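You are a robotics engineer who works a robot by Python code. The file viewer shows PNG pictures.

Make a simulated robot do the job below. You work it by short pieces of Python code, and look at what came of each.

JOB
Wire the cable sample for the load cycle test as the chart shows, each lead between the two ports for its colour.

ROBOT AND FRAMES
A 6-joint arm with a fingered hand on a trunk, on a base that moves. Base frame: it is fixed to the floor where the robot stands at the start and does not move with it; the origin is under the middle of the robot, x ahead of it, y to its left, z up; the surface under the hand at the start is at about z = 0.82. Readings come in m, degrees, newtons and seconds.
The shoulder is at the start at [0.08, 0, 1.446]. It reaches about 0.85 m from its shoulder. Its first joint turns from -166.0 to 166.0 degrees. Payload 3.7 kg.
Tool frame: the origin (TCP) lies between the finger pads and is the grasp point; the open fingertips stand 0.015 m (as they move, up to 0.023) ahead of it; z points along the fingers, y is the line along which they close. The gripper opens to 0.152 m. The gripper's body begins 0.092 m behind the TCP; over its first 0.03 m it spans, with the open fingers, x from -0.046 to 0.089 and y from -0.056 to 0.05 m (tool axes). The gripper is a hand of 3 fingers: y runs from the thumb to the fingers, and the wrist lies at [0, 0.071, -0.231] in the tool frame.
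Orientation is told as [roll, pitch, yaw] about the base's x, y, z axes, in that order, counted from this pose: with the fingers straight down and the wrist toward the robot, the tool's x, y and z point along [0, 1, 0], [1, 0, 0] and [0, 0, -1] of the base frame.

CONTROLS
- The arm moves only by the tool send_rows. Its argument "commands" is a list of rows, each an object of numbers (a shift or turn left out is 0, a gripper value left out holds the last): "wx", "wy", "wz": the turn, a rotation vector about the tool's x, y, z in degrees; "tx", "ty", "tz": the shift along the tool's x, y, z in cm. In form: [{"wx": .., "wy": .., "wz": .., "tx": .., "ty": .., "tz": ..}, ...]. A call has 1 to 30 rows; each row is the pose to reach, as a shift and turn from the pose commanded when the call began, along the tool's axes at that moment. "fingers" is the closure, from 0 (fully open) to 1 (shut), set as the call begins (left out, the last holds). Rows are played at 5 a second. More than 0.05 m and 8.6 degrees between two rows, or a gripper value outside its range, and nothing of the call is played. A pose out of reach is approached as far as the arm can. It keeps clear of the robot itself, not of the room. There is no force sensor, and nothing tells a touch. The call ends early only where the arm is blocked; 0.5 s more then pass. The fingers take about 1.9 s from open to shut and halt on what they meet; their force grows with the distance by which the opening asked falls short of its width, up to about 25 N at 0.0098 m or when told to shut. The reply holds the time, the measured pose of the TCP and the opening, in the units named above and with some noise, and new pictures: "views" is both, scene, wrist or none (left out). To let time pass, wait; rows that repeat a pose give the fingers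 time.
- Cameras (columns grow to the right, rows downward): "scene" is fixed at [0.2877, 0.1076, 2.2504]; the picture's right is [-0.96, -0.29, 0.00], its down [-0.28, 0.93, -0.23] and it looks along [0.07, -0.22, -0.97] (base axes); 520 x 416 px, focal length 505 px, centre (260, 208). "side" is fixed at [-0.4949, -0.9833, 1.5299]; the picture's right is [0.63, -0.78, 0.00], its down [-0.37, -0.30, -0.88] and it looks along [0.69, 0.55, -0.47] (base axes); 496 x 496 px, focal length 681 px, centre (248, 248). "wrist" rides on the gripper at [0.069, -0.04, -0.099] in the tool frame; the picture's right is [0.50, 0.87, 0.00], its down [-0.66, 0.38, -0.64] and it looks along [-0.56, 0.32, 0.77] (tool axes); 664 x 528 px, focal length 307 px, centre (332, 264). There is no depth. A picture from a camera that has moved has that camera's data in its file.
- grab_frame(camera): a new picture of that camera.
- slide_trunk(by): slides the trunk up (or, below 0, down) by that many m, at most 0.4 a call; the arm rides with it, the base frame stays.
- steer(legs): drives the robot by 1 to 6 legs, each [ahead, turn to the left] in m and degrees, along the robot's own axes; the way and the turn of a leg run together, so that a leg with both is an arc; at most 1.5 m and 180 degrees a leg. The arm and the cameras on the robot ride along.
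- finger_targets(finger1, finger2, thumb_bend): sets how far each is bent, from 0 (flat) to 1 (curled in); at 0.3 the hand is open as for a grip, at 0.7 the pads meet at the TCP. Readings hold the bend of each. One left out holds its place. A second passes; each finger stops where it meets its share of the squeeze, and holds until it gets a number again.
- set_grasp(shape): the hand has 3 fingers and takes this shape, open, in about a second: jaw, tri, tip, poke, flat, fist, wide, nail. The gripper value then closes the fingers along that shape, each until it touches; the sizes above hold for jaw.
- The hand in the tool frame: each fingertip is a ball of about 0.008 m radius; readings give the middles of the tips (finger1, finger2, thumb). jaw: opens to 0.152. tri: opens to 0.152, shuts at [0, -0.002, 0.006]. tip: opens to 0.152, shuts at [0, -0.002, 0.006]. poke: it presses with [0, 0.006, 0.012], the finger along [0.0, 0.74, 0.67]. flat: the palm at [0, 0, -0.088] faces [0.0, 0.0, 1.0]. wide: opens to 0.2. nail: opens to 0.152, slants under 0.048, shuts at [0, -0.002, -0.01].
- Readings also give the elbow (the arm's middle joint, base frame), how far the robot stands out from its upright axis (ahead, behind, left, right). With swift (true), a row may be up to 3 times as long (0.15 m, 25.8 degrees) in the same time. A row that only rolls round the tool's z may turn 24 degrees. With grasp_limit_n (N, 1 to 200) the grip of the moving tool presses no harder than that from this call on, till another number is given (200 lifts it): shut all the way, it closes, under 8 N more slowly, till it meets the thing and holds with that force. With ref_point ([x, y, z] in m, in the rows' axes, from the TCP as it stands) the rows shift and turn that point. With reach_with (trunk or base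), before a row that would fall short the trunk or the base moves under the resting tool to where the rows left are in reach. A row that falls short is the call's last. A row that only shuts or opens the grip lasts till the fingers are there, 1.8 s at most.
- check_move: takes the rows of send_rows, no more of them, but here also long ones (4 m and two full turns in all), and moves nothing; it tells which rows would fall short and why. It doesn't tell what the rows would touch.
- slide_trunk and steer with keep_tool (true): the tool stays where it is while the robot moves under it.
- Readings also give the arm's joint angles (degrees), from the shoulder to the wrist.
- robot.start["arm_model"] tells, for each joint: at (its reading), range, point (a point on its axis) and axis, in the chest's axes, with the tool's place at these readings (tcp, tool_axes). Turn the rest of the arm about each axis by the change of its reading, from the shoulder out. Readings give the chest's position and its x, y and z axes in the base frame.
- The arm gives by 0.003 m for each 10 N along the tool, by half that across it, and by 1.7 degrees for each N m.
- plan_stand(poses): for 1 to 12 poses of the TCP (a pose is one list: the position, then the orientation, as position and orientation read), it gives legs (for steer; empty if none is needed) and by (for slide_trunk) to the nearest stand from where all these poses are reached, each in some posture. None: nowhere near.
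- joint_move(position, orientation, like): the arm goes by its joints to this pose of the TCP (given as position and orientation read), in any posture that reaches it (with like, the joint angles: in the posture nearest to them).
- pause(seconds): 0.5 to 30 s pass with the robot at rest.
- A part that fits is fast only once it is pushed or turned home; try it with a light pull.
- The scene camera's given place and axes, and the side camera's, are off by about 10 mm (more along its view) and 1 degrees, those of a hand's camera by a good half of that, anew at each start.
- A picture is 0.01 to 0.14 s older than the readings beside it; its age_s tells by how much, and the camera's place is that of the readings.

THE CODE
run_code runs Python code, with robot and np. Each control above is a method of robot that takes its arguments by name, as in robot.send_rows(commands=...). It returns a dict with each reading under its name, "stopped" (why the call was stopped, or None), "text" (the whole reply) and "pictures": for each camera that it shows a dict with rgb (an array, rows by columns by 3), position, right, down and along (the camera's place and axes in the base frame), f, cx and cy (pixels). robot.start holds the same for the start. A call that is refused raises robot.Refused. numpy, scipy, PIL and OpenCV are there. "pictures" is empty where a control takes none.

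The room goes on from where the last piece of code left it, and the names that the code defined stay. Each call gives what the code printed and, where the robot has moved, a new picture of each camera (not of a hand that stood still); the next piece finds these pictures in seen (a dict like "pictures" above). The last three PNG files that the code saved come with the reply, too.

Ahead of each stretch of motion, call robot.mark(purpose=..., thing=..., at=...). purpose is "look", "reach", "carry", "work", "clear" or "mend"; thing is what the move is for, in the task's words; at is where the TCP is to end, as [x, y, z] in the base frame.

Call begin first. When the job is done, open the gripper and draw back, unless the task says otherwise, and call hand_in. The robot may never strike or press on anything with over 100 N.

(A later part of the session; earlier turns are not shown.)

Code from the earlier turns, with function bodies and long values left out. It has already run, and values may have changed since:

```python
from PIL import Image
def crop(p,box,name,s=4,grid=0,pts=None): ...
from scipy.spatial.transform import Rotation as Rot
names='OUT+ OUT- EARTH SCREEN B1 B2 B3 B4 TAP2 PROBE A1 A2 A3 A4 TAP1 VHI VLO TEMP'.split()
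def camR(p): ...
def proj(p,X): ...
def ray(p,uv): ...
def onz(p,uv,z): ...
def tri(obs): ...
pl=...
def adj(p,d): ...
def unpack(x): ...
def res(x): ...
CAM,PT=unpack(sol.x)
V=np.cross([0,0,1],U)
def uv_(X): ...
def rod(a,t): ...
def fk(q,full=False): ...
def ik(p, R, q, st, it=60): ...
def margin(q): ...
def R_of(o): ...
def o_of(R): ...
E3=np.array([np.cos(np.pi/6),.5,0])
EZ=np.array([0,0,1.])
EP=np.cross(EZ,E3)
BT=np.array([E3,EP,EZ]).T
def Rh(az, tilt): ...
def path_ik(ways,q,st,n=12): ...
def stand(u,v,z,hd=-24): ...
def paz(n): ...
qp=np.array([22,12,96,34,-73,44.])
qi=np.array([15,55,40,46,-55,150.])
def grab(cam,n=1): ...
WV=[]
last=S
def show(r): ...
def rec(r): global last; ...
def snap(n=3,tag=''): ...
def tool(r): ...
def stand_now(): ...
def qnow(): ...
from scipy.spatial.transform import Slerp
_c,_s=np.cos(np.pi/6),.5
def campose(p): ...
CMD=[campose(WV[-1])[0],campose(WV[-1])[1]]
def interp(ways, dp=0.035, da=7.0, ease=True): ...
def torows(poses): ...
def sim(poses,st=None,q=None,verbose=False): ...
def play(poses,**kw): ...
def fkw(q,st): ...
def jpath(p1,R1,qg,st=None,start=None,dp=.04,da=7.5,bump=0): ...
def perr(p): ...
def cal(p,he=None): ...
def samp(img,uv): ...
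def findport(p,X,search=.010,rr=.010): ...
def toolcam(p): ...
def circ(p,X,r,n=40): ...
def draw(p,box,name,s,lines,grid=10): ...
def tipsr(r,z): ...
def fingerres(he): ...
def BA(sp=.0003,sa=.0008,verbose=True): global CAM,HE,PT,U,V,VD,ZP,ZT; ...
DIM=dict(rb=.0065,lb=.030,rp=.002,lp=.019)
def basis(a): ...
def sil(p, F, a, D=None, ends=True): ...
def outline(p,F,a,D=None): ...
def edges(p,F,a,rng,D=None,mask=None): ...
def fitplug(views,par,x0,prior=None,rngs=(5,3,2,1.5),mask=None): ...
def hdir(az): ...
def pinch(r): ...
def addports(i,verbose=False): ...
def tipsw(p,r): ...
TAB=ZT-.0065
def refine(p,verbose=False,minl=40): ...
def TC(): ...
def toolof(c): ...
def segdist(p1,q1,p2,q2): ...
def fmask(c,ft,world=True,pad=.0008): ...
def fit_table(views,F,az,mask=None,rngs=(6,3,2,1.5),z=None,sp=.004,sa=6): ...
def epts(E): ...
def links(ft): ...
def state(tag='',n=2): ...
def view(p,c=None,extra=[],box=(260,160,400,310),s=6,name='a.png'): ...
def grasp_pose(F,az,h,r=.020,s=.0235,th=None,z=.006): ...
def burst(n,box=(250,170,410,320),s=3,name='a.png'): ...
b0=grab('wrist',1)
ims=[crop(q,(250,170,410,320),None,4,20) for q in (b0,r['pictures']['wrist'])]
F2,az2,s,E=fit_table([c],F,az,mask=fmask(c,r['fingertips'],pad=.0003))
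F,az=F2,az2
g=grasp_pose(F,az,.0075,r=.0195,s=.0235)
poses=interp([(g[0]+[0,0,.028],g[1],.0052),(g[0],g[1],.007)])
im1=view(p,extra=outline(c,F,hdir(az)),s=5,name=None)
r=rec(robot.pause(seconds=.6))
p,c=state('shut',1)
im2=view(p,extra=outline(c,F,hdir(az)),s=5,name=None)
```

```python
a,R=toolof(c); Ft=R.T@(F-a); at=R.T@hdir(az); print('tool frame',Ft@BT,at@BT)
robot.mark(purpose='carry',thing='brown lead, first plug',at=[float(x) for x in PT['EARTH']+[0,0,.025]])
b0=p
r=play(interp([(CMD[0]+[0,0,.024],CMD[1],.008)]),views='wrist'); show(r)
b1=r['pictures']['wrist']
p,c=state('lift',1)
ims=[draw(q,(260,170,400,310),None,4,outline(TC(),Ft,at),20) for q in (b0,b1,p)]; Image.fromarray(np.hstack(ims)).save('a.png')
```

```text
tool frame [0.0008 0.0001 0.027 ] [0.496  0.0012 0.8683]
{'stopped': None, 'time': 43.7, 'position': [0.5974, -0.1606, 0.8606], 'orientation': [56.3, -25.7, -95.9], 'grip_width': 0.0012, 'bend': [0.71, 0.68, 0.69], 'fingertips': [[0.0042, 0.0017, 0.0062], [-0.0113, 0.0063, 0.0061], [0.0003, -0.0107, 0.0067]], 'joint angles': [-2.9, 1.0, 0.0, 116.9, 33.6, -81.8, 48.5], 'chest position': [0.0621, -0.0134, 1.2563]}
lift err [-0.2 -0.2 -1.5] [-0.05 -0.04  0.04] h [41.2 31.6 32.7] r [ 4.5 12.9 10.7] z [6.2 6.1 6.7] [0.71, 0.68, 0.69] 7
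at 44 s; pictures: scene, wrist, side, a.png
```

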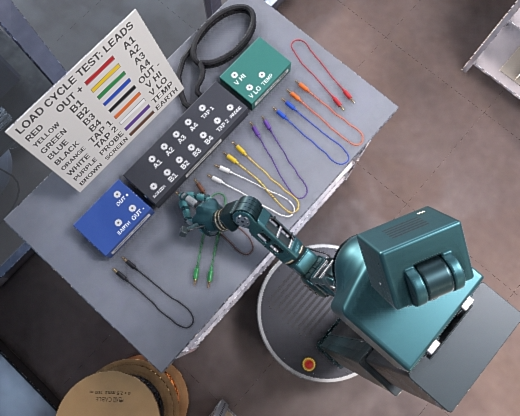

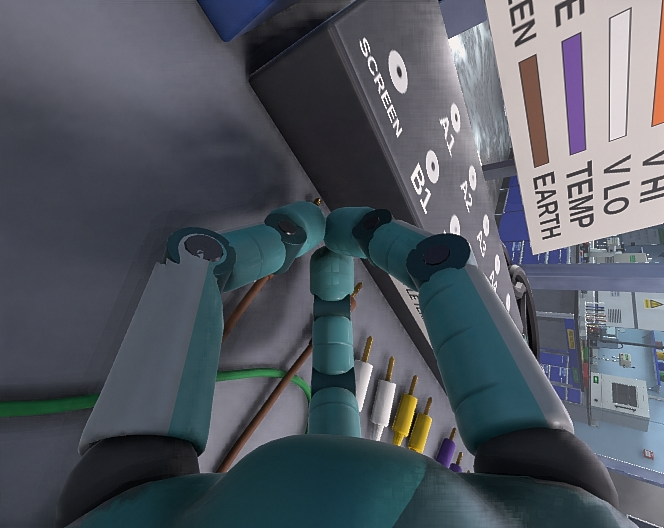

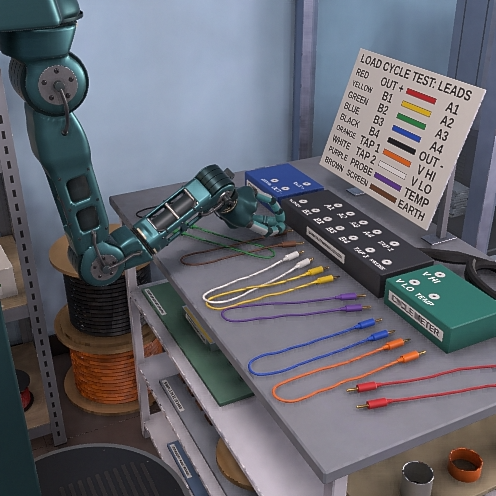

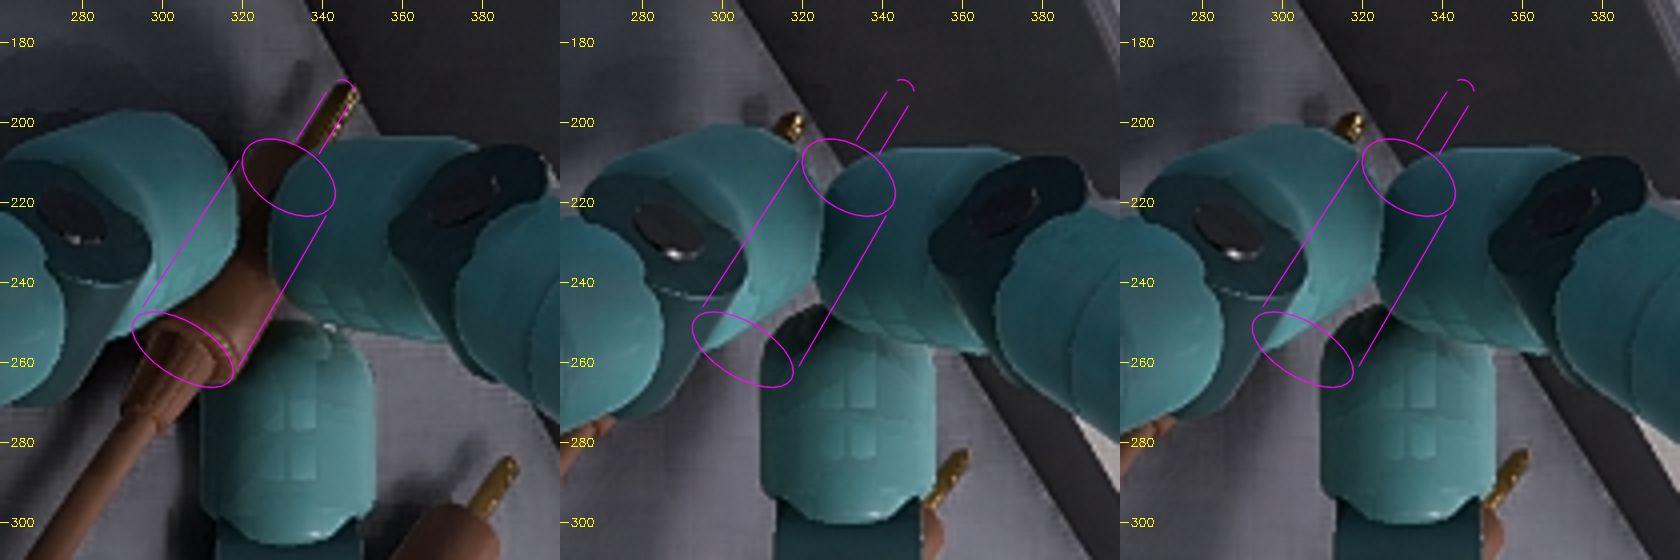

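```python
robot.mark(purpose='mend',thing='brown lead, first plug',at=[float(x) for x in g[0]])
g=grasp_pose(F,az,.0088,r=.0195,s=.022)
r=play(interp([(g[0]+[0,0,.012],g[1],.008),(g[0],g[1],.006)]),fingers=.85); p,c=state('down',1)
F2,az2,s,E=fit_table([c],F,az,mask=fmask(c,r['fingertips'],pad=.0003),rngs=(4,2,1.5)); print(F2,az2,len(E[0]))
im1=view(p,extra=outline(c,F2,hdir(az2)),s=5,name=None)
r=rec(robot.finger_targets(finger1=.675,finger2=.70,thumb_bend=.70)); show(r)
r=rec(robot.pause(seconds=.6)); p,c=state('shut',1)
im2=view(p,extra=outline(c,F2,hdir(az2)),s=5,name=None); Image.fromarray(np.hstack([im1,im2])).save('a.png')
```

```text
down err [ 0.2 -0.5  1.8] [-0.08 -0.13  0.09] h [36.6 10.7 10. ] r [20.3 19.6 19.7] z [6. 6. 6.] [0.64, 0.64, 0.63] 4
[ 0.6176 -0.1707  0.827 ] -23.07538930348594 67
{'stopped': None, 'time': 46.0, 'position': [0.5991, -0.1608, 0.8403], 'orientation': [56.2, -25.7, -95.8], 'grip_width': 0.0098, 'bend': [0.67, 0.65, 0.67], 'fingertips': [[0.013, 0.0064, 0.006], [-0.0151, 0.0084, 0.0059], [0.0001, -0.0139, 0.0058]], 'joint angles': [-3.0, 0.1, 0.0, 113.1, 34.0, -77.8, 45.9], 'chest position': [0.062, -0.0134, 1.2563]}
shut err [-0.2 -0.2  0.1] [-0.05 -0.04  0.11] h [29.9  9.1 10.9] r [14.5 18.5 12.6] z [6.  7.1 7.9] [0.67, 0.65, 0.7] 6
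at 47 s; pictures: scene, wrist, side, a.png
```

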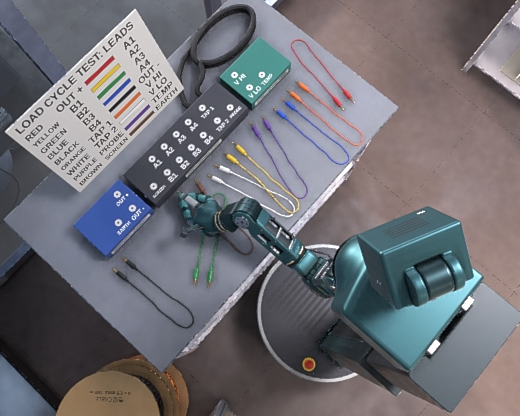

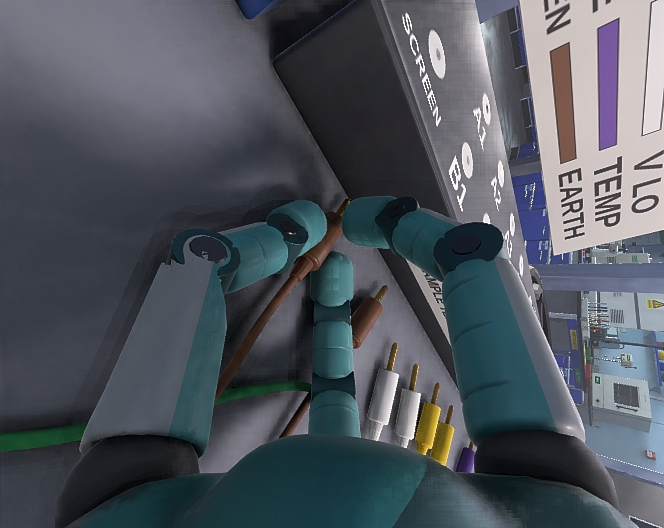

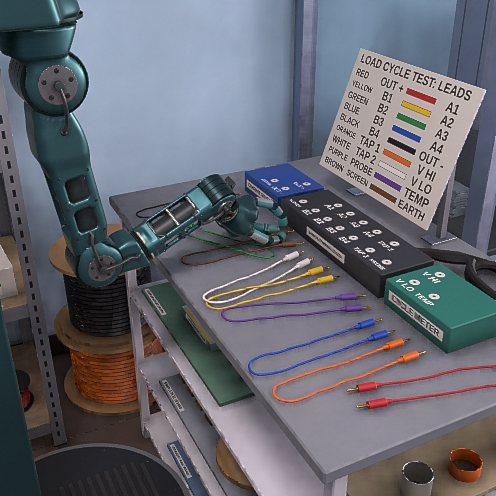

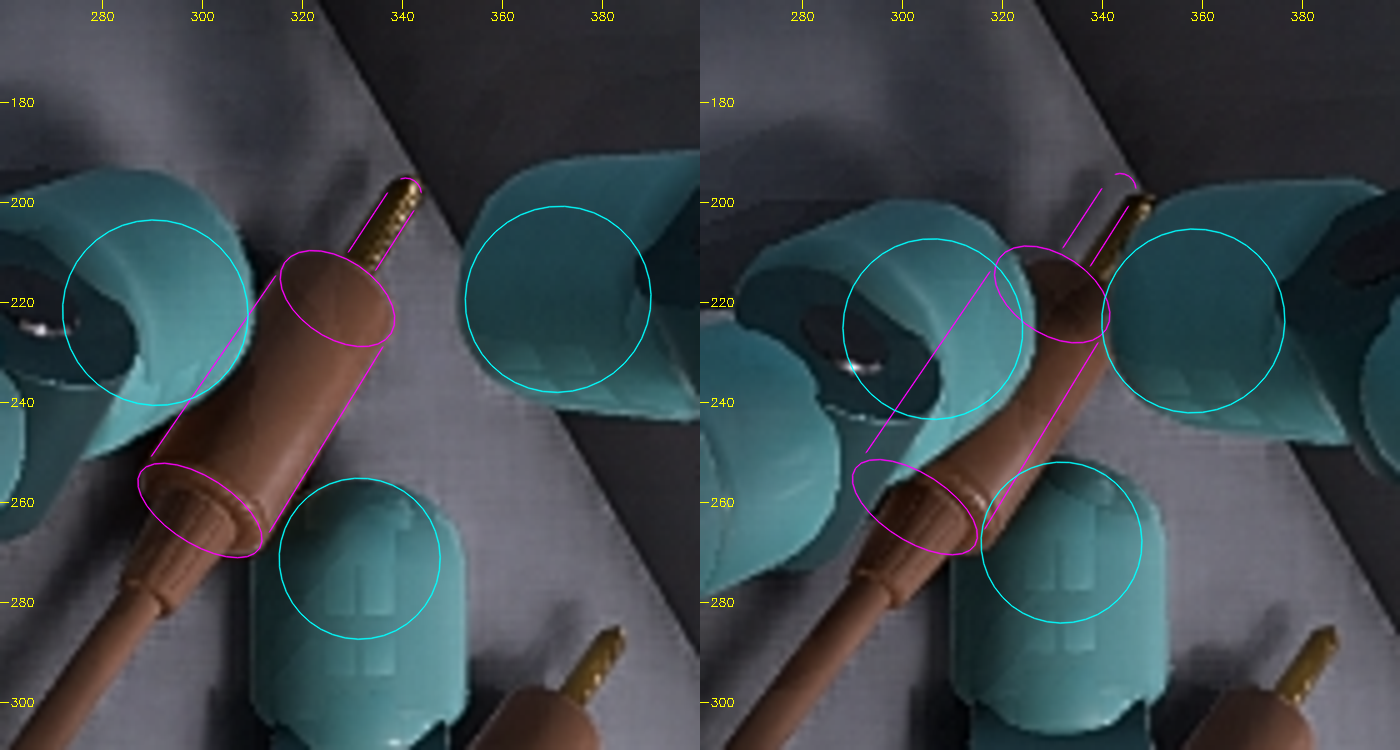

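```python
b0=p
robot.mark(purpose='carry',thing='brown lead, first plug',at=[float(x) for x in PT['EARTH']+[0,0,.025]])
r=play(interp([(CMD[0]+[0,0,.012],CMD[1],.006)]),views='wrist'); show(r)
b1=r['pictures']['wrist']
p,c=state('lift',1)
r=rec(robot.pause(seconds=.5)); show(r); b3=grab('wrist')
ims=[crop(q,(260,170,400,310),None,3,20) for q in (b0,b1,p,b3)]; Image.fromarray(np.hstack(ims)).save('a.png')
```

```text
{'stopped': None, 'time': 47.4, 'position': [0.5979, -0.16, 0.8507], 'orientation': [56.3, -25.6, -95.9], 'grip_width': 0.0074, 'bend': [0.67, 0.65, 0.7], 'fingertips': [[0.013, 0.0064, 0.006], [-0.0158, 0.0096, 0.0071], [0.001, -0.0106, 0.0071]], 'joint angles': [-3.1, 0.7, 0.0, 115.0, 33.8, -79.9, 47.4], 'chest position': [0.062, -0.0134, 1.2563]}
lift err [-0.1 -0.3 -1.4] [-0.   -0.09  0.07] h [40.4 19.6 23.5] r [14.5 18.5 10.6] z [6.  7.1 7.1] [0.67, 0.65, 0.7] 4
{'stopped': None, 'time': 47.9, 'position': [0.5981, -0.16, 0.8508], 'orientation': [56.5, -25.6, -95.9], 'grip_width': 0.0074, 'bend': [0.67, 0.65, 0.7], 'fingertips': [[0.013, 0.0064, 0.006], [-0.0158, 0.0096, 0.0071], [0.001, -0.0106, 0.0071]], 'joint angles': [-3.1, 0.7, 0.0, 115.0, 33.8, -79.8, 47.3], 'chest position': [0.0621, -0.0134, 1.2563]}
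at 48 s; pictures: scene, wrist, side, a.png
```

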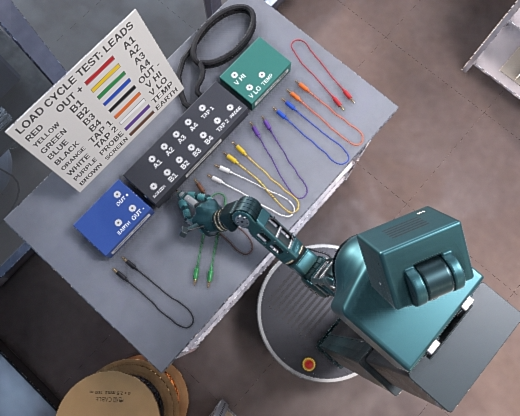

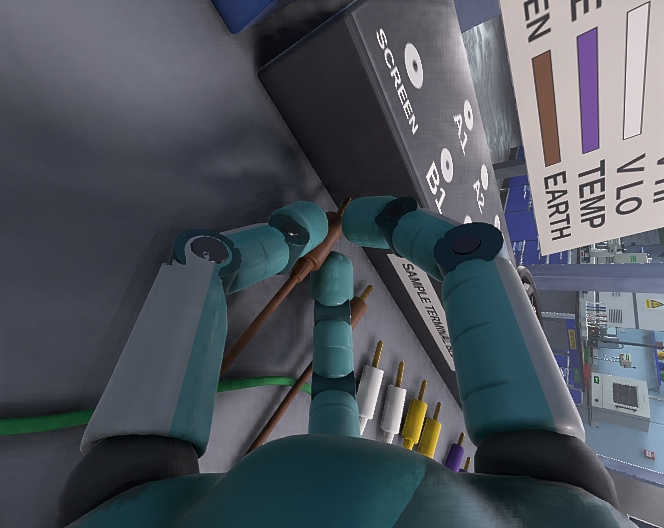

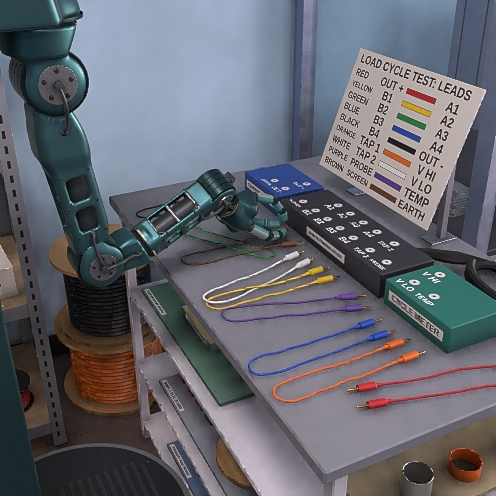

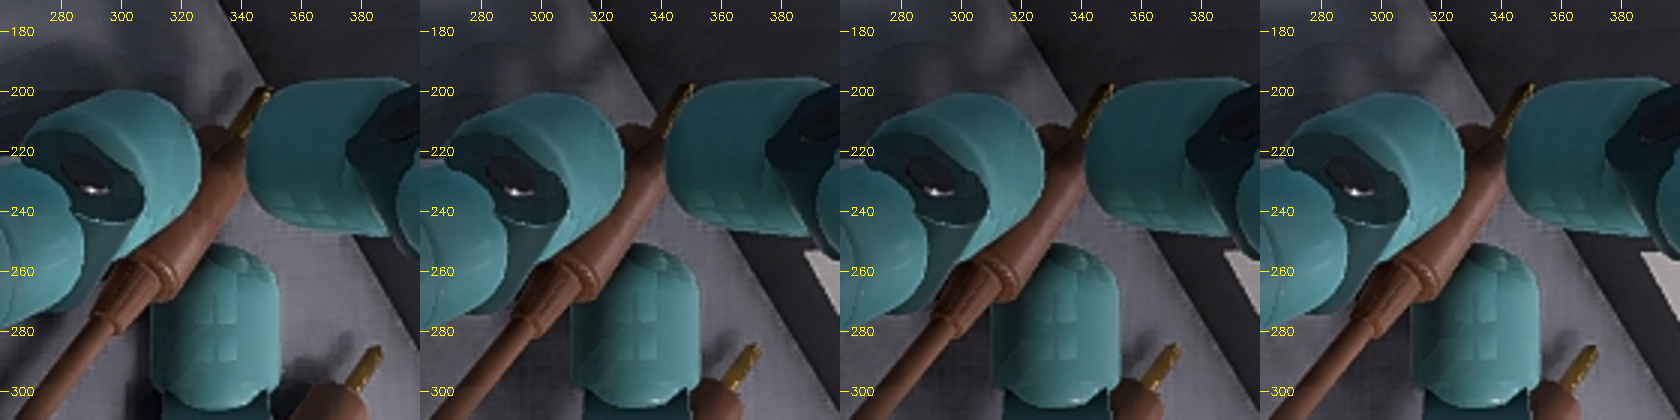

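```python
def links(ft):
    L=[]
    for i,X in enumerate(np.array(ft)):
        r=np.hypot(X[0],X[1]); d=[E3,np.array([-_c,.5,0]),np.array([0,-1.,0])][i]
        f=lambda a:np.interp(r,[.005,.023,.084],a)
        k=d*f([.042,.055,.070])+EZ*f([-.042,-.043,-.05]); m=d*f([.018,.0346,.081])+EZ*f([-.014,-.014,-.017]); b=d*.036-EZ*.095
        t=X+(m-X)*.05+d*.0015+EZ*.0012
        L+=[(b,k,.012),(k,m,.009),(m+d*.002,t,.010)]
    return L
def adir(x): return BT@np.array([np.sin(x[0])*np.cos(x[1]),np.sin(x[1]),np.cos(x[0])*np.cos(x[1])])
def fit_hand(p,Ft,at,rngs=(6,3,2,1.5),sp=.003,sa=.1,verbose=True,ft=None):
    t=TC(); t['rgb']=p['rgb']; ft=np.array(last['fingertips'] if ft is None else ft); b=at@BT
    x0=np.r_[Ft,np.arctan2(b[0],b[2]),np.arcsin(b[1])]; par=lambda x:(x[:3],adir(x[3:]))
    def dist(x,X): w=X-x[:3]; a=adir(x[3:]); return np.linalg.norm(w-(w@a)*a)
    prior=lambda x:np.r_[(x[:3]-x0[:3])/sp,(x[3:]-x0[3:])/sa,(dist(x,ft[1])-dist(x,ft[2]))/.0007,((dist(x,ft[1])+dist(x,ft[2]))/2-.0140)/.0007]
    x,s,E=fitplug([t],par,x0,prior=prior,rngs=rngs,mask=fmask(t,ft,False,pad=.0003))
    F,a=par(x); m=(ft[1]+ft[2])/2; w=m-F; off=w-(w@a)*a
    cov=np.linalg.inv(s.jac.T@s.jac)
    if verbose: print('hand F',(F@BT*1000).round(1),'tip',((F+a*DIM['lp'])@BT*1000).round(1),'phi,yaw',np.degrees(x[3:]).round(1),'s',round(-w@a*1000,1),'wedge mm',round(np.linalg.norm(off)*1000,1),'dist',round(dist(x,ft[1])*1000,1),round(dist(x,ft[2])*1000,1),'n',len(E[0]),'sd',(np.sqrt(np.diag(cov))*[1000,1000,1000,57,57]).round(1))
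    return F,a,E
p=snap(4,'held'); a,R=toolof(refine(WV[-3])); Ft=R.T@(F2-a)+EP*.003; at=R.T@hdir(az2)
Ft,at,E=fit_hand(p,Ft,at)
view(p,extra=outline(TC(),Ft,at)+epts(E),s=7)
def Rins(at,azl):
    # pin straight down, the hand leaning toward azimuth azl
    e=-EZ+(EZ@at)*at; e/=np.linalg.norm(e); h=hdir(azl)
    return np.array([-EZ,h,np.cross(-EZ,h)]).T@np.array([at,e,np.cross(at,e)])
def tip_pose(Ft,at,X,R): return np.array(X)-R@(Ft+at*DIM['lp']),R
def ranges(port,Ft,at,st=None,hs=(-.018,.03)):
    st=st or stand_now(); ok=[]
    for azl in range(-70,-180,-5):
        R=Rins(at,azl); q=qi; m=99
        for h in hs:
            q,e=ik(*tip_pose(Ft,at,PT[port]+[0,0,h],R),q,st); m=min(m,margin(q),q[2]-9) if e<1e-4 else -1
        if m>1: ok.append((azl,int(m)))
    return ok
for port in ['EARTH','SCREEN']: print(port,ranges(port,Ft,at))
```

```text
hand F [-0.1  4.4 27.3] tip [ 9.   5.8 43.6] phi,yaw [28.9  4.3] s 20.9 wedge mm 4.0 dist 13.6 13.9 n 38 sd [0.3 0.2 0.6 0.6 0.5]
EARTH [(-95, 28), (-100, 25), (-105, 18), (-110, 12), (-115, 6), (-120, 1)]
SCREEN [(-90, 15), (-95, 26), (-100, 28), (-105, 26), (-110, 21), (-115, 15), (-120, 10), (-125, 5)]
at 48 s; pictures: a.png
```

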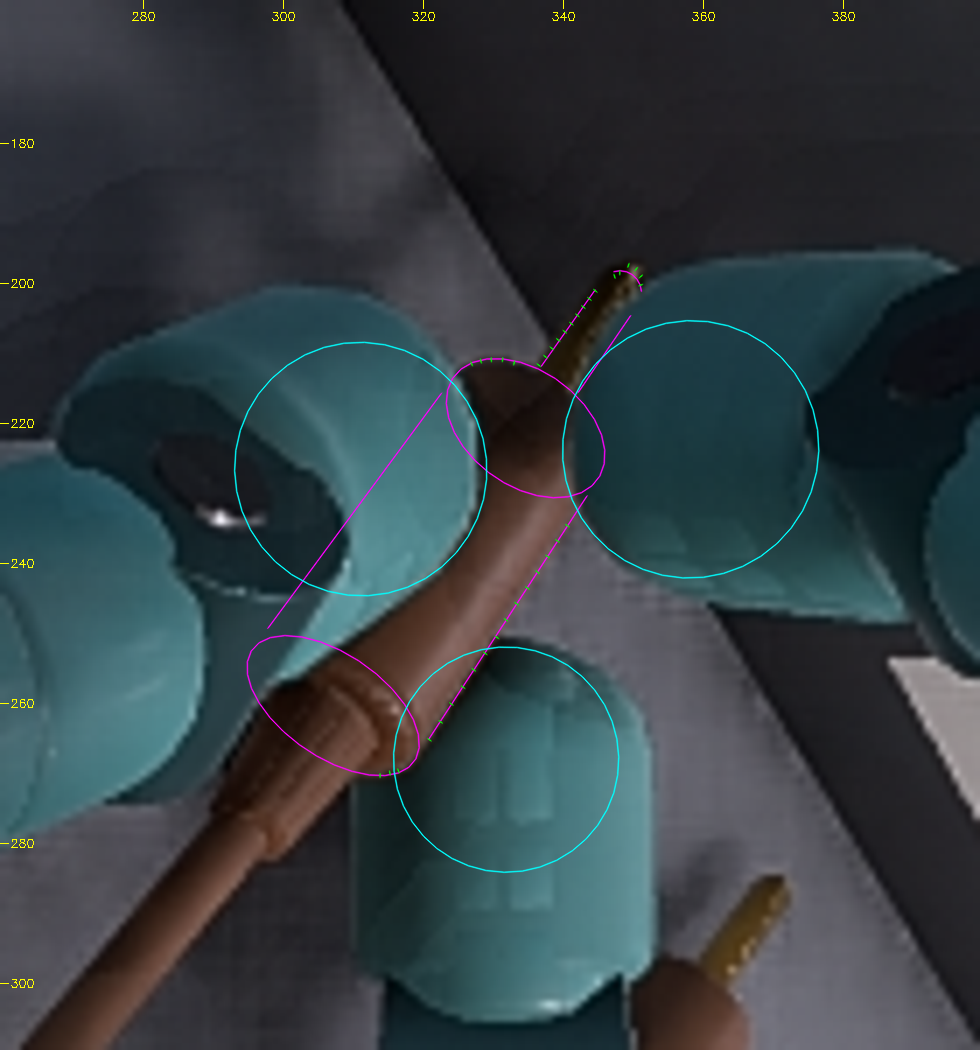

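```python
for L in [[(255,705),(630,325),(758,425),(385,812)],[(236,718),(55,900),(192,1022),(372,835)],[(640,303),(798,150),(922,255),(768,415)]]:
    print([uv_(onz(CAM['scene'],np.array(q)/4+[60,0],ZP)).round(3).tolist() for q in L])
for a,b in [((134.7,8.5),(485.8,89.6)),((183.8,88.8),(427.2,229.6)),((79.5,192),(319.4,163.6)),((5,131),(360.4,48))]:
    X=tri([(CAM['scene'],a),(CAM['side'],b)]); print('chart',uv_(X),X[2])
BOX=[(-.092,.302,-.038,.098),(-.292,-.105,-.038,.092),(.315,.503,-.038,.092)]
DONE={}
def envd(X,r,plugs=True,table=True):
    u,v=uv_(X); z=X[2]; d={}
    def bd(b,top): 
        e=np.array([max(b[0]-u,u-b[1]),max(b[2]-v,v-b[3]),z-top]); return np.linalg.norm(np.maximum(e,0))+min(e.max(),0)-r
    if table: d['table']=bd((-.41,.62,-.362,.275),TAB)
    d['box']=min(bd(b,ZP) for b in BOX)
    A=np.array([.134,.891]);B=np.array([.237,1.174]); w=np.array([v,z])-A; t=np.clip(w@(B-A)/((B-A)@(B-A)),0,1); e=w-t*(B-A)
    d['chart']=np.hypot(np.linalg.norm(e),max(abs(u-.005)-.21,0))-r
    if plugs:
        for n in DONE:
            w=X-PT[n]; d['plug '+n]=np.hypot(np.hypot(w[0],w[1]),max(w[2]-.036,0))-r-.0065
    return d
def bodypts(p,R,ft,q=None,st=None):
    B=[]
    for k,(x,y,r) in enumerate(links(ft)):
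        for s in (0,.5,1): B.append(('f%d'%(k//3+1),p+R@(x+(y-x)*s),r))
    for nm,x,r in [('palm',(0,0,-.115),.048),('cam',(.08,-.046,-.115),.022),('flange',(0,.03,-.18),.04),('wrist',(0,.071,-.231),.05)]: B.append((nm,p+R@np.array(x),r))
    if q is not None:
        t,_,P,A=fk(q,True); Rb=rod([0,0,1],np.radians(st[2])); el=Rb@P[2]+[st[0],st[1],st[3]]; wr=p+R@np.array([0,.071,-.231])
        for s in (0,.25,.5,.75): B.append(('arm',el+(wr-el)*s,.055 if s==0 else .045))
    return B
def clear(poses,ft=None,tip=None,st=None,q=None,verbose=True):
    st=st or stand_now(); o=sim(poses,st,q); ft=last['fingertips'] if ft is None else ft; best={}
    for i,((p,R),row) in enumerate(zip(poses,o)):
        B=bodypts(p,R,ft,row[:6],st)
        if tip is not None: B.append(('tip',p+R@tip,.002))
        for nm,X,r in B:
            for k,d in envd(X,r).items():
                if d<best.get((nm,k),(9,))[0]: best[(nm,k)]=(d,i)
    L=sorted(best.items(),key=lambda x:x[1][0])[:7]
    if verbose: print('rows',len(poses),'ik err',o[:,6].max().round(1),'margin',o[:,7].min().round(1),'at',o[:,7].argmin(),'maxdq',np.abs(np.diff(o[:,:6],axis=0)).max().round(1) if len(o)>1 else 0,'|',[(a,b,round(d*1000),i) for (a,b),(d,i) in L])
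    return o,best
def spline(pts,n=200):
    from scipy.interpolate import BSpline
    pts=np.array(pts); k=min(3,len(pts)-1); t=np.r_[[0]*k,np.linspace(0,1,len(pts)-k+1),[1]*k]
    return BSpline(t,pts,k)(np.linspace(0,1,n))
def resample(D,dp=.03,da=7.,slow=0.5):
    c=np.r_[0,np.cumsum([max(np.linalg.norm(a[0]-b[0])/dp,np.degrees(Rot.from_matrix(a[1].T@b[1]).magnitude())/da) for a,b in zip(D[:-1],D[1:])])]
    n=int(np.ceil(c[-1]+2*(1-slow))); w=np.ones(n); w[0]=w[-1]=slow; t=np.cumsum(w)/w.sum()*c[-1]
    return [D[min(len(D)-1,np.searchsorted(c,x-1e-9))] for x in t[:-1]]+[D[-1]]
def curve(ref,ctrl,R1,start=None,r0=.08,r1=.92,via=None,**kw):
    # the tool point ref follows a spline through ctrl while the hand turns to R1
    p0,Ra=start or CMD; P=spline([p0+Ra@ref]+list(ctrl)); s=np.clip((np.linspace(0,1,len(P))-r0)/(r1-r0),0,1)
    sl=Slerp([0,1],Rot.from_matrix([Ra,R1])) if via is None else Slerp(np.linspace(0,1,len(via)+2),Rot.from_matrix([Ra]+list(via)+[R1]))
    Rs=sl(s).as_matrix(); return resample([(x-R@ref,R) for x,R in zip(P,Rs)],**kw)
tip=Ft+at*DIM['lp']; t0=CMD[0]+CMD[1]@tip; R1=Rins(at,-110); X=PT['EARTH']+[0,0,.012]
poses=curve(tip,[t0+[0,0,.06]-V*.01,(t0+X)/2*[1,1,0]+[0,0,.94]-V*.02,X+[0,0,.04],X],R1)
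o,b=clear(poses,tip=tip); print(o.round())
```

```text
[[-0.09, 0.084], [0.302, 0.084], [0.305, -0.041], [-0.085, -0.04]]
[[-0.106, 0.087], [-0.282, 0.087], [-0.278, -0.045], [-0.103, -0.045]]
[[0.32, 0.09], [0.492, 0.086], [0.488, -0.041], [0.316, -0.041]]
chart [0.2151 0.2389] 1.173942614228599
chart [0.2147 0.1364] 0.8921686716430337
chart [-0.2049  0.1362] 0.8934414836522743
chart [-0.2035  0.2371] 1.1747428268281261
rows 19 ik err 0.0 margin 13.3 at 17 maxdq 11.3 | [('tip', 'box', 6, 0), ('f2', 'table', 25, 0), ('f1', 'box', 27, 0), ('f3', 'table', 29, 0), ('tip', 'table', 32, 0), ('f3', 'box', 38, 0), ('f2', 'box', 39, 0)]
[[ -4.   1. 118.  33. -83.  50.   0.  29.]
 [ -5.   4. 122.  33. -87.  58.   0.  25.]
 [ -6.   8. 123.  33. -92.  69.   0.  23.]
 [ -8.  12. 123.  33. -95.  79.   0.  20.]
 [ -9.  16. 122.  33. -97.  88.   0.  18.]
 [-10.  20. 121.  34. -98.  97.   0.  17.]
 [-11.  23. 118.  34. -99. 104.   0.  16.]
 [-12.  27. 115.  35. -98. 112.   0.  17.]
 [-12.  30. 111.  35. -97. 118.   0.  18.]
 [-13.  33. 107.  36. -96. 125.   0.  19.]
 [-13.  36. 102.  37. -93. 131.   0.  22.]
 [-13.  38.  97.  37. -91. 136.   0.  24.]
 [-13.  41.  92.  38. -88. 141.   0.  27.]
 [-12.  42.  87.  39. -85. 145.   0.  27.]
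 [-12.  44.  83.  40. -82. 149.   0.  23.]
 [-11.  45.  78.  42. -78. 153.   0.  19.]
 [-10.  46.  73.  43. -75. 156.   0.  16.]
 [-10.  46.  69.  45. -71. 159.   0.  13.]
 [-10.  46.  66.  46. -69. 157.   0.  15.]]
at 48 s; pictures: none, as the robot has not moved
```

```python
BOX=[(-.088,.304,-.042,.086),(-.281,-.104,-.045,.088),(.317,.491,-.042,.089)]
r=play(poses); show(r); p,c=state('over EARTH',3)
Ft1,at1,E=fit_hand(p,Ft,at)
view(p,extra=outline(TC(),Ft1,at1)+epts(E)+[(circ(c,PT['EARTH'],.001),(255,255,0))],box=(260,130,420,310),s=6)
crop(grab('side',3),(200,100,360,260),'b.png',7,10)
```

```text
{'stopped': None, 'time': 52.2, 'position': [0.7483, -0.05, 0.93], 'orientation': [-23.8, 17.8, -164.9], 'grip_width': 0.0053, 'bend': [0.67, 0.66, 0.7], 'fingertips': [[0.013, 0.0064, 0.006], [-0.0134, 0.0084, 0.0058], [0.0002, -0.0083, 0.0057]], 'joint angles': [-9.8, 46.0, 0.0, 66.0, 45.9, -69.4, 156.8], 'chest position': [0.0622, -0.0133, 1.2563]}
over EARTH err [-0.1  0.6 -0. ] [ 0.11  0.08 -0.03] h [ 98.3 107.9 107.9] r [14.5 15.8  8.3] z [6.  5.8 5.7] [0.67, 0.66, 0.7] 3
hand F [-2.1  4.4 22.5] tip [ 8.   6.5 38.1] phi,yaw [32.8  6.4] s 16.0 wedge mm 6.1 dist 12.3 12.4 n 10 sd [0.7 0.3 0.8 3.8 1.5]
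at 52 s; pictures: scene, wrist, side, a.png, b.png
```

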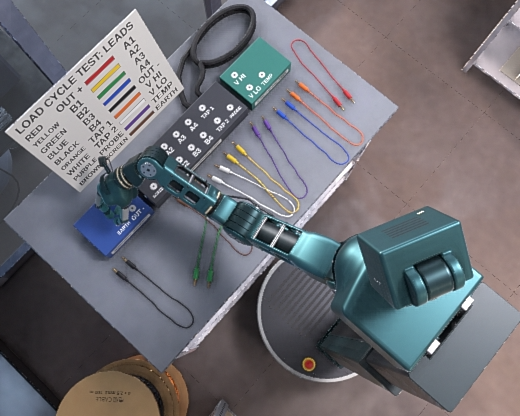

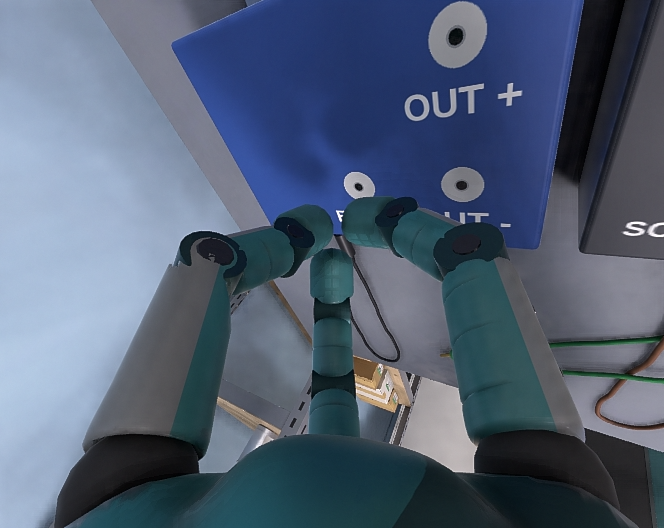

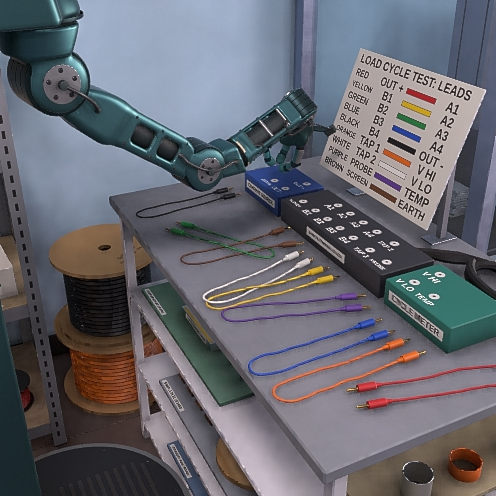

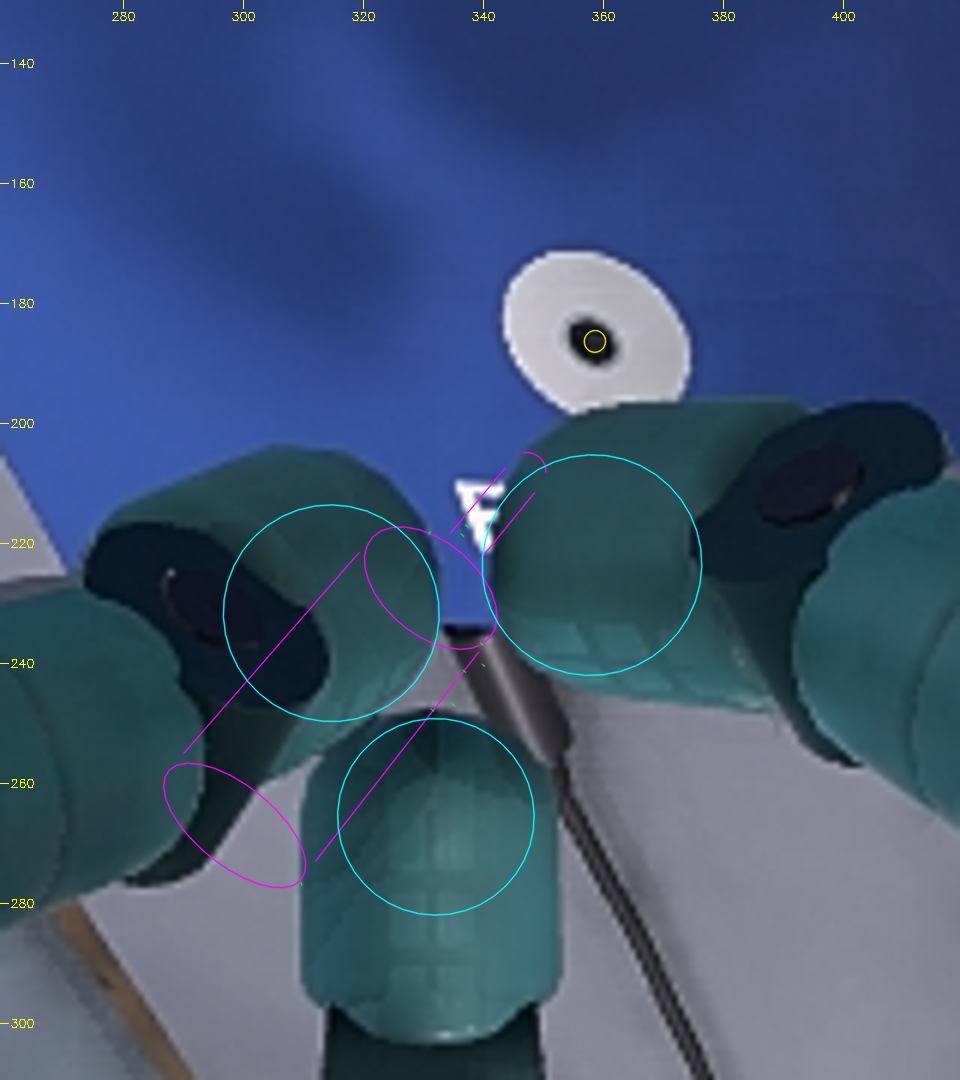

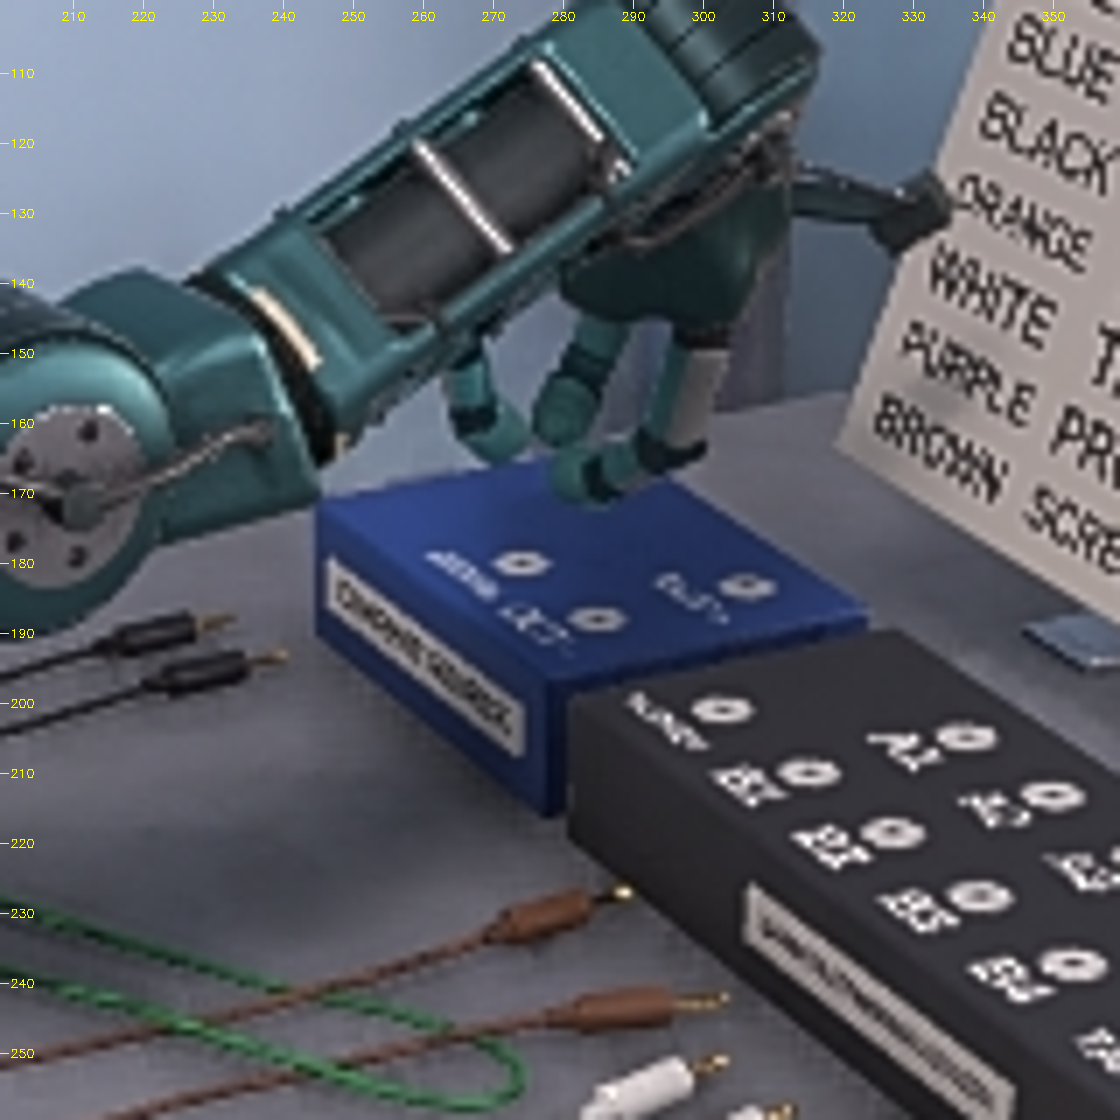

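```python
addports(len(WV)-1,True)
def fixed(cam,n=4):
    p=grab(cam,n); q=dict(CAM[cam]); q['rgb']=p['rgb']; return q
sd=fixed('side',6); sc=fixed('scene',6)
im1=draw(sd,(255,210,315,260),None,12,outline(sd,F2,hdir(az2)))
im2=draw(sc,(165,175,215,225),None,12,outline(sc,F2,hdir(az2)))
Image.fromarray(np.hstack([im1,im2])).save('a.png')
for pz,R in poses[:10]:
    T=pz+R@tip; print(uv_(T).round(4),round(T[2],4),(R@at).round(2))
# front face of the box from a wrist picture: its foot line
c3=refine(WV[5]); print([uv_(onz(c3,q,TAB)).round(4) for q in [(272,62),(312,131),(380,241)]])
print(uv_(F2+hdir(az2)*DIM['lp']))
```

```text
26 OUT+ [0.1 0.9 0. ] 9.62 55 0.96
26 OUT- [0.1 0.9 0. ] 9.62 72 0.96
26 EARTH [0.1 0.8 0. ] 9.63 59 0.92
[-0.0178 -0.0462] 0.854 [ 0.9  -0.44 -0.02]
[-0.0228 -0.0483] 0.873 [ 0.88 -0.47 -0.07]
[-0.0298 -0.0489] 0.8864 [ 0.84 -0.52 -0.16]
[-0.0381 -0.0486] 0.8966 [ 0.8  -0.55 -0.24]
[-0.0479 -0.0476] 0.905 [ 0.75 -0.58 -0.32]
[-0.059  -0.0458] 0.912 [ 0.7  -0.59 -0.41]
[-0.0711 -0.0435] 0.9175 [ 0.64 -0.59 -0.49]
[-0.0839 -0.0405] 0.9218 [ 0.58 -0.58 -0.57]
[-0.0971 -0.037 ] 0.9251 [ 0.52 -0.56 -0.64]
[-0.1105 -0.033 ] 0.9274 [ 0.46 -0.53 -0.71]
[array([-0.088 , -0.0351]), array([-0.0543, -0.0366]), array([ 0.0275, -0.0366])]
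[-0.0206 -0.0457]
at 52 s; pictures: a.png
```

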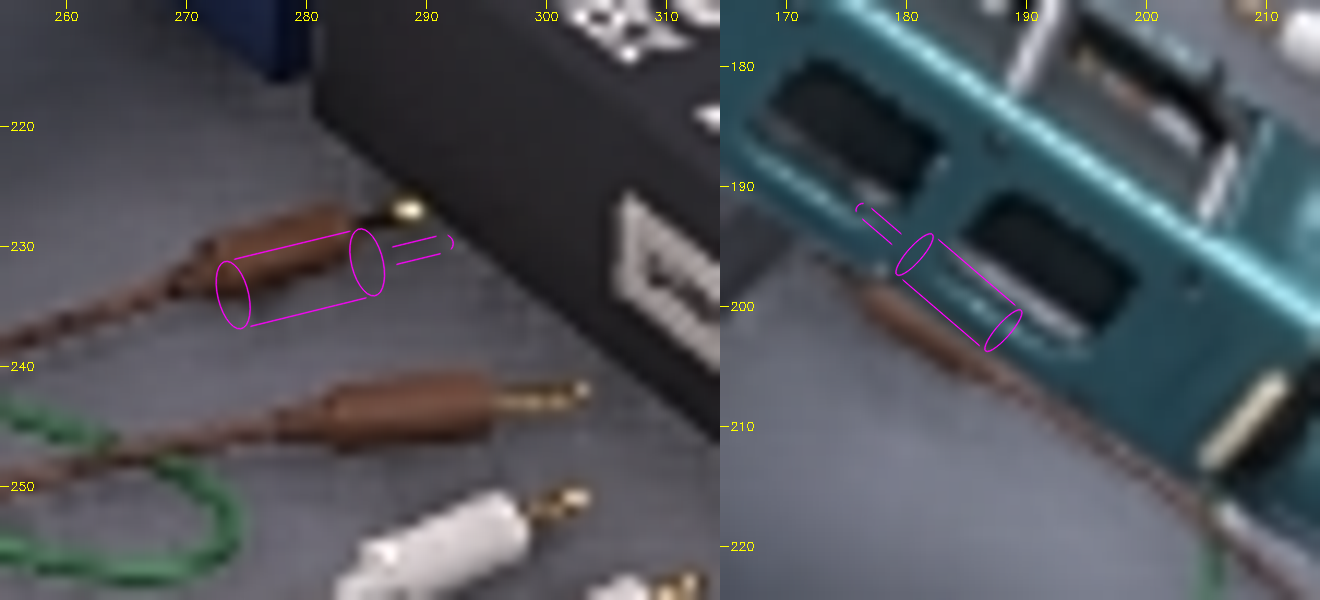

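```python
tc=TC()
for nm,q in [('mid .0196',(426,207)),('mid .0106',(401,218)),('mid .0083',(395,222)),('kn .0196',(532,231)),('kn .0106',(498,236))]:
    off=.009 if nm[0]=='m' else .011
    d=ray(tc,q); t=(-off-tc['position']@EP)/(d@EP); X=tc['position']+t*d; print(nm,'r',round(X@E3,4),'z',round(X[2],4))
def links(ft):
    L=[]
    for i,X in enumerate(np.array(ft)):
        r=np.hypot(X[0],X[1]); d=[E3,np.array([-_c,.5,0]),np.array([0,-1.,0])][i]
        f=lambda a:np.interp(r,[.005,.023,.084],a); w=np.clip((.005-X[2])/.0155,0,1) if r<.06 else 0
        k=d*f([.042,.055,.070])+EZ*f([-.042,-.043,-.05]); m=d*f([.018,.0346,.081])+EZ*f([-.014,-.014,-.017]); b=d*.036-EZ*.095
        if w>.3:
            k=d*(.0505+.72*r*.9)+EZ*(X[2]-.0335); m=d*(r+.0235)+EZ*(X[2]-.005)
        t=X+(m-X)*.05+d*.001+EZ*.0015
        L+=[(b,k,.012),(k,m,.009),(m+d*.001,t,.010)]
    return L
for i,v in enumerate(WV): print(i,v['tag'],end='; ')
```

```text
mid .0196 r 0.0424 z -0.0159
mid .0106 r 0.0334 z -0.0154
mid .0083 r 0.031 z -0.0161
kn .0196 r 0.0615 z -0.0471
kn .0106 r 0.0548 z -0.0443
0 start; 1 after steer; 2 high; 3 hover; 4 pre brown1; 5 down brown1; 6 press; 7 closed; 8 lifted; 9 closed; 10 eased; 11 pinched; 12 settled; 13 lift; 14 nail open; 15 nail .84; 16 nail down; 17 nail shut; 18 jaw open; 19 down; 20 shut; 21 lift; 22 down; 23 shut; 24 lift; 25 held; 26 over EARTH;
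at 52 s; pictures: none, as the robot has not moved
```

```python
def links(ft):
    L=[]
    for i,X in enumerate(np.array(ft)):
        r=np.hypot(X[0],X[1]); d=[E3,np.array([-_c,.5,0]),np.array([0,-1.,0])][i]
        f=lambda a:np.interp(r,[.005,.023,.084],a); w=np.clip((.005-X[2])/.0155,0,1) if r<.06 else 0
        k=d*f([.042,.055,.070])+EZ*f([-.042,-.043,-.05]); m=d*f([.018,.0346,.081])+EZ*f([-.014,-.014,-.017]); b=d*.036-EZ*.095
        if w>.3:
            k=d*(.047+.74*r)+EZ*(-.041-.3*r); m=d*(r+.0228)+EZ*(X[2]-.005)
        t=X+(m-X)*.05+d*.001+EZ*.0015
        L+=[(b,k,.012),(k,m,.009),(m+d*.001,t,.0095)]
    return L
ftN=np.array([[0.0093,0.005,-0.0105],[-0.0125,0.0067,-0.0096],[0.0003,-0.0134,-0.0103]])
PN=(ftN[1]+ftN[2])/2
def nominal(phi,s=.026,d=.004):
    a=adir([np.radians(phi),0]); n=BT@np.array([-np.cos(np.radians(phi)),0,np.sin(np.radians(phi))]); return PN+n*d+a*s,a
for phi in (55,50,45,40,35,30,25):
    Fn,an=nominal(phi); print(phi,'depth possible',round(1000*min((Fn+an*DIM['lp']-X)@an-r for x,y,r in links(ftN) for X in (x,y)),1))
for zc in (1.256,1.31):
  st=stand_now()[:3]+(zc,); print('chest',zc)
  for port in names[:15]:
    A=dict(ranges(port,*nominal(53),st,hs=(-.004,.03))); B=dict(ranges(port,*nominal(28),st,hs=(-.018,.02)))
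    print(' ',port,list(A)[:1],list(A)[-1:],'both',[(k+24,min(A[k],B[k])) for k in A if k in B])
  for n in pl:
    if n[:3]=='red': continue
    q,e=ik(*grasp_pose(PT[n+'_b'],paz(n),.01,th=37,z=-.01),qp,st); q2,e2=ik(*grasp_pose(PT[n+'_b'],paz(n),.06,th=37,z=-.01),q,st); print('  ',n,q.round(),q2[4].round(),round(e,3),end=';')
  print()
```

```text
55 depth possible 1.7
50 depth possible 7.1
45 depth possible 9.9
40 depth possible 12.9
35 depth possible 16.0
30 depth possible 19.3
25 depth possible 22.8
chest 1.256
  OUT+ [-115] [-125] both [(-91, 10), (-96, 3)]
  OUT- [-100] [-120] both [(-76, 17), (-81, 12), (-86, 6)]
  EARTH [-100] [-115] both [(-76, 15), (-81, 9), (-86, 3)]
  SCREEN [-100] [-125] both [(-76, 16), (-81, 17), (-86, 12), (-91, 7), (-96, 2)]
  B1 [-105] [-130] both [(-81, 22), (-86, 17), (-91, 12), (-96, 7), (-101, 1)]
  B2 [-110] [-135] both [(-86, 21), (-91, 16), (-96, 11), (-101, 6), (-106, 1)]
  B3 [-115] [-140] both [(-91, 22), (-96, 17), (-101, 12), (-106, 7), (-111, 2)]
  B4 [-120] [-145] both [(-96, 20), (-101, 17), (-106, 12), (-111, 7), (-116, 2)]
  TAP2 [-130] [-150] both [(-106, 20), (-111, 15), (-116, 9), (-121, 4)]
  PROBE [-140] [-160] both [(-116, 17), (-121, 11), (-126, 6)]
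  A1 [-120] [-135] both [(-96, 14), (-101, 8), (-106, 2)]
  A2 [-125] [-140] both [(-101, 13), (-106, 7), (-111, 1)]
  A3 [-130] [-145] both [(-106, 13), (-111, 7), (-116, 1)]
  A4 [-135] [-150] both [(-111, 13), (-116, 7), (-121, 1)]
  TAP1 [-145] [-155] both [(-121, 9), (-126, 3)]
   orange1 [  53.   48.   45.   33. -110.    5.] -119.0 0.0;   orange2 [  55.   58.   26.   30. -103.   -3.] -110.0 0.008;   blue1 [  48.   33.   74.   38. -118.   19.] -125.0 0.0;   blue2 [  51.   40.   61.   35. -116.   12.] -123.0 0.0;   purple1 [  34.   20.   97.   38. -107.   50.] -115.0 0.0;   purple2 [  40.   22.   93.   39. -110.   45.] -117.0 0.0;   yellow1 [  26.   17.  101.   41. -118.   40.] -125.0 0.0;   yellow2 [  30.   19.   99.   41. -117.   40.] -124.0 0.0;   white1 [  18.   14.  105.   42. -121.   38.] -128.0 0.0;   white2 [  24.   19.   98.   42. -125.   28.] -132.0 0.0;   brown1 [  -4.   14.  107.   34. -102.   64.] -110.0 0.0;   brown2 [   1.   12.  109.   34. -102.   65.] -111.0 0.0;   green1 [ -21.   30.   80.    3. -146.  -56.] -156.0 0.0;   green2 [ -19.   22.   93.    4. -152.  -55.] -161.0 0.0;   black1 [-40.  29.  82.  20. -80.  85.] -89.0 0.0;   black2 [-37.  25.  88.  19. -82.  88.] -91.0 0.0;
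chest 1.31
  OUT+ [-125] [-135] both [(-101, 2)]
  OUT- [-105] [-130] both [(-81, 16), (-86, 13), (-91, 6)]
  EARTH [-105] [-125] both [(-81, 11), (-86, 9), (-91, 2)]
  SCREEN [-110] [-135] both [(-86, 19), (-91, 14), (-96, 8), (-101, 2)]
  B1 [-110] [-140] both [(-86, 13), (-91, 19), (-96, 13), (-101, 8), (-106, 2)]
  B2 [-115] [-145] both [(-91, 18), (-96, 18), (-101, 13), (-106, 8), (-111, 2)]
  B3 [-120] [-150] both [(-96, 16), (-101, 19), (-106, 13), (-111, 8), (-116, 2)]
  B4 [-130] [-155] both [(-106, 19), (-111, 14), (-116, 8), (-121, 3)]
  TAP2 [-135] [-160] both [(-111, 13), (-116, 16), (-121, 11), (-126, 5)]
  PROBE [-145] [-170] both [(-121, 18), (-126, 12), (-131, 6)]
  A1 [-130] [-145] both [(-106, 8), (-111, 2)]
  A2 [-130] [-150] both [(-106, 14), (-111, 8), (-116, 1)]
  A3 [-135] [-155] both [(-111, 14), (-116, 7)]
  A4 [-140] [-160] both [(-116, 12), (-121, 7)]
  TAP1 [-150] [-165] both [(-126, 9), (-131, 2)]
   orange1 [ 53.  57.  13.  31. -91.  -7.] -80.0 0.0;   orange2 [ 55.  57.  17.  28. -95.  -8.] -99.0 0.033;   blue1 [  48.   33.   63.   35. -109.   12.] -118.0 0.0;   blue2 [  51.   40.   49.   33. -106.    4.] -115.0 0.0;   purple1 [ 34.  18.  88.  37. -99.  44.] -107.0 0.0;   purple2 [  40.   20.   85.   37. -101.   38.] -109.0 0.0;   yellow1 [  26.   15.   93.   38. -109.   32.] -117.0 0.0;   yellow2 [  30.   16.   90.   38. -108.   32.] -116.0 0.0;   white1 [  18.   12.   97.   39. -112.   30.] -120.0 0.0;   white2 [  24.   17.   89.   38. -117.   20.] -125.0 0.0;   brown1 [ -4.  11.  98.  33. -92.  58.] -101.0 0.0;   brown2 [  1.   9. 101.  33. -93.  59.] -102.0 0.0;   green1 [ -21.   28.   71.    3. -136.  -57.] -146.0 0.0;   green2 [ -19.   20.   84.    3. -141.  -56.] -151.0 0.0;   black1 [-40.  28.  72.  21. -70.  81.] -80.0 0.0;   black2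 [-37.  24.  79.  20. -72.  84.] -82.0 0.0;
at 52 s; pictures: none, as the robot has not moved
```

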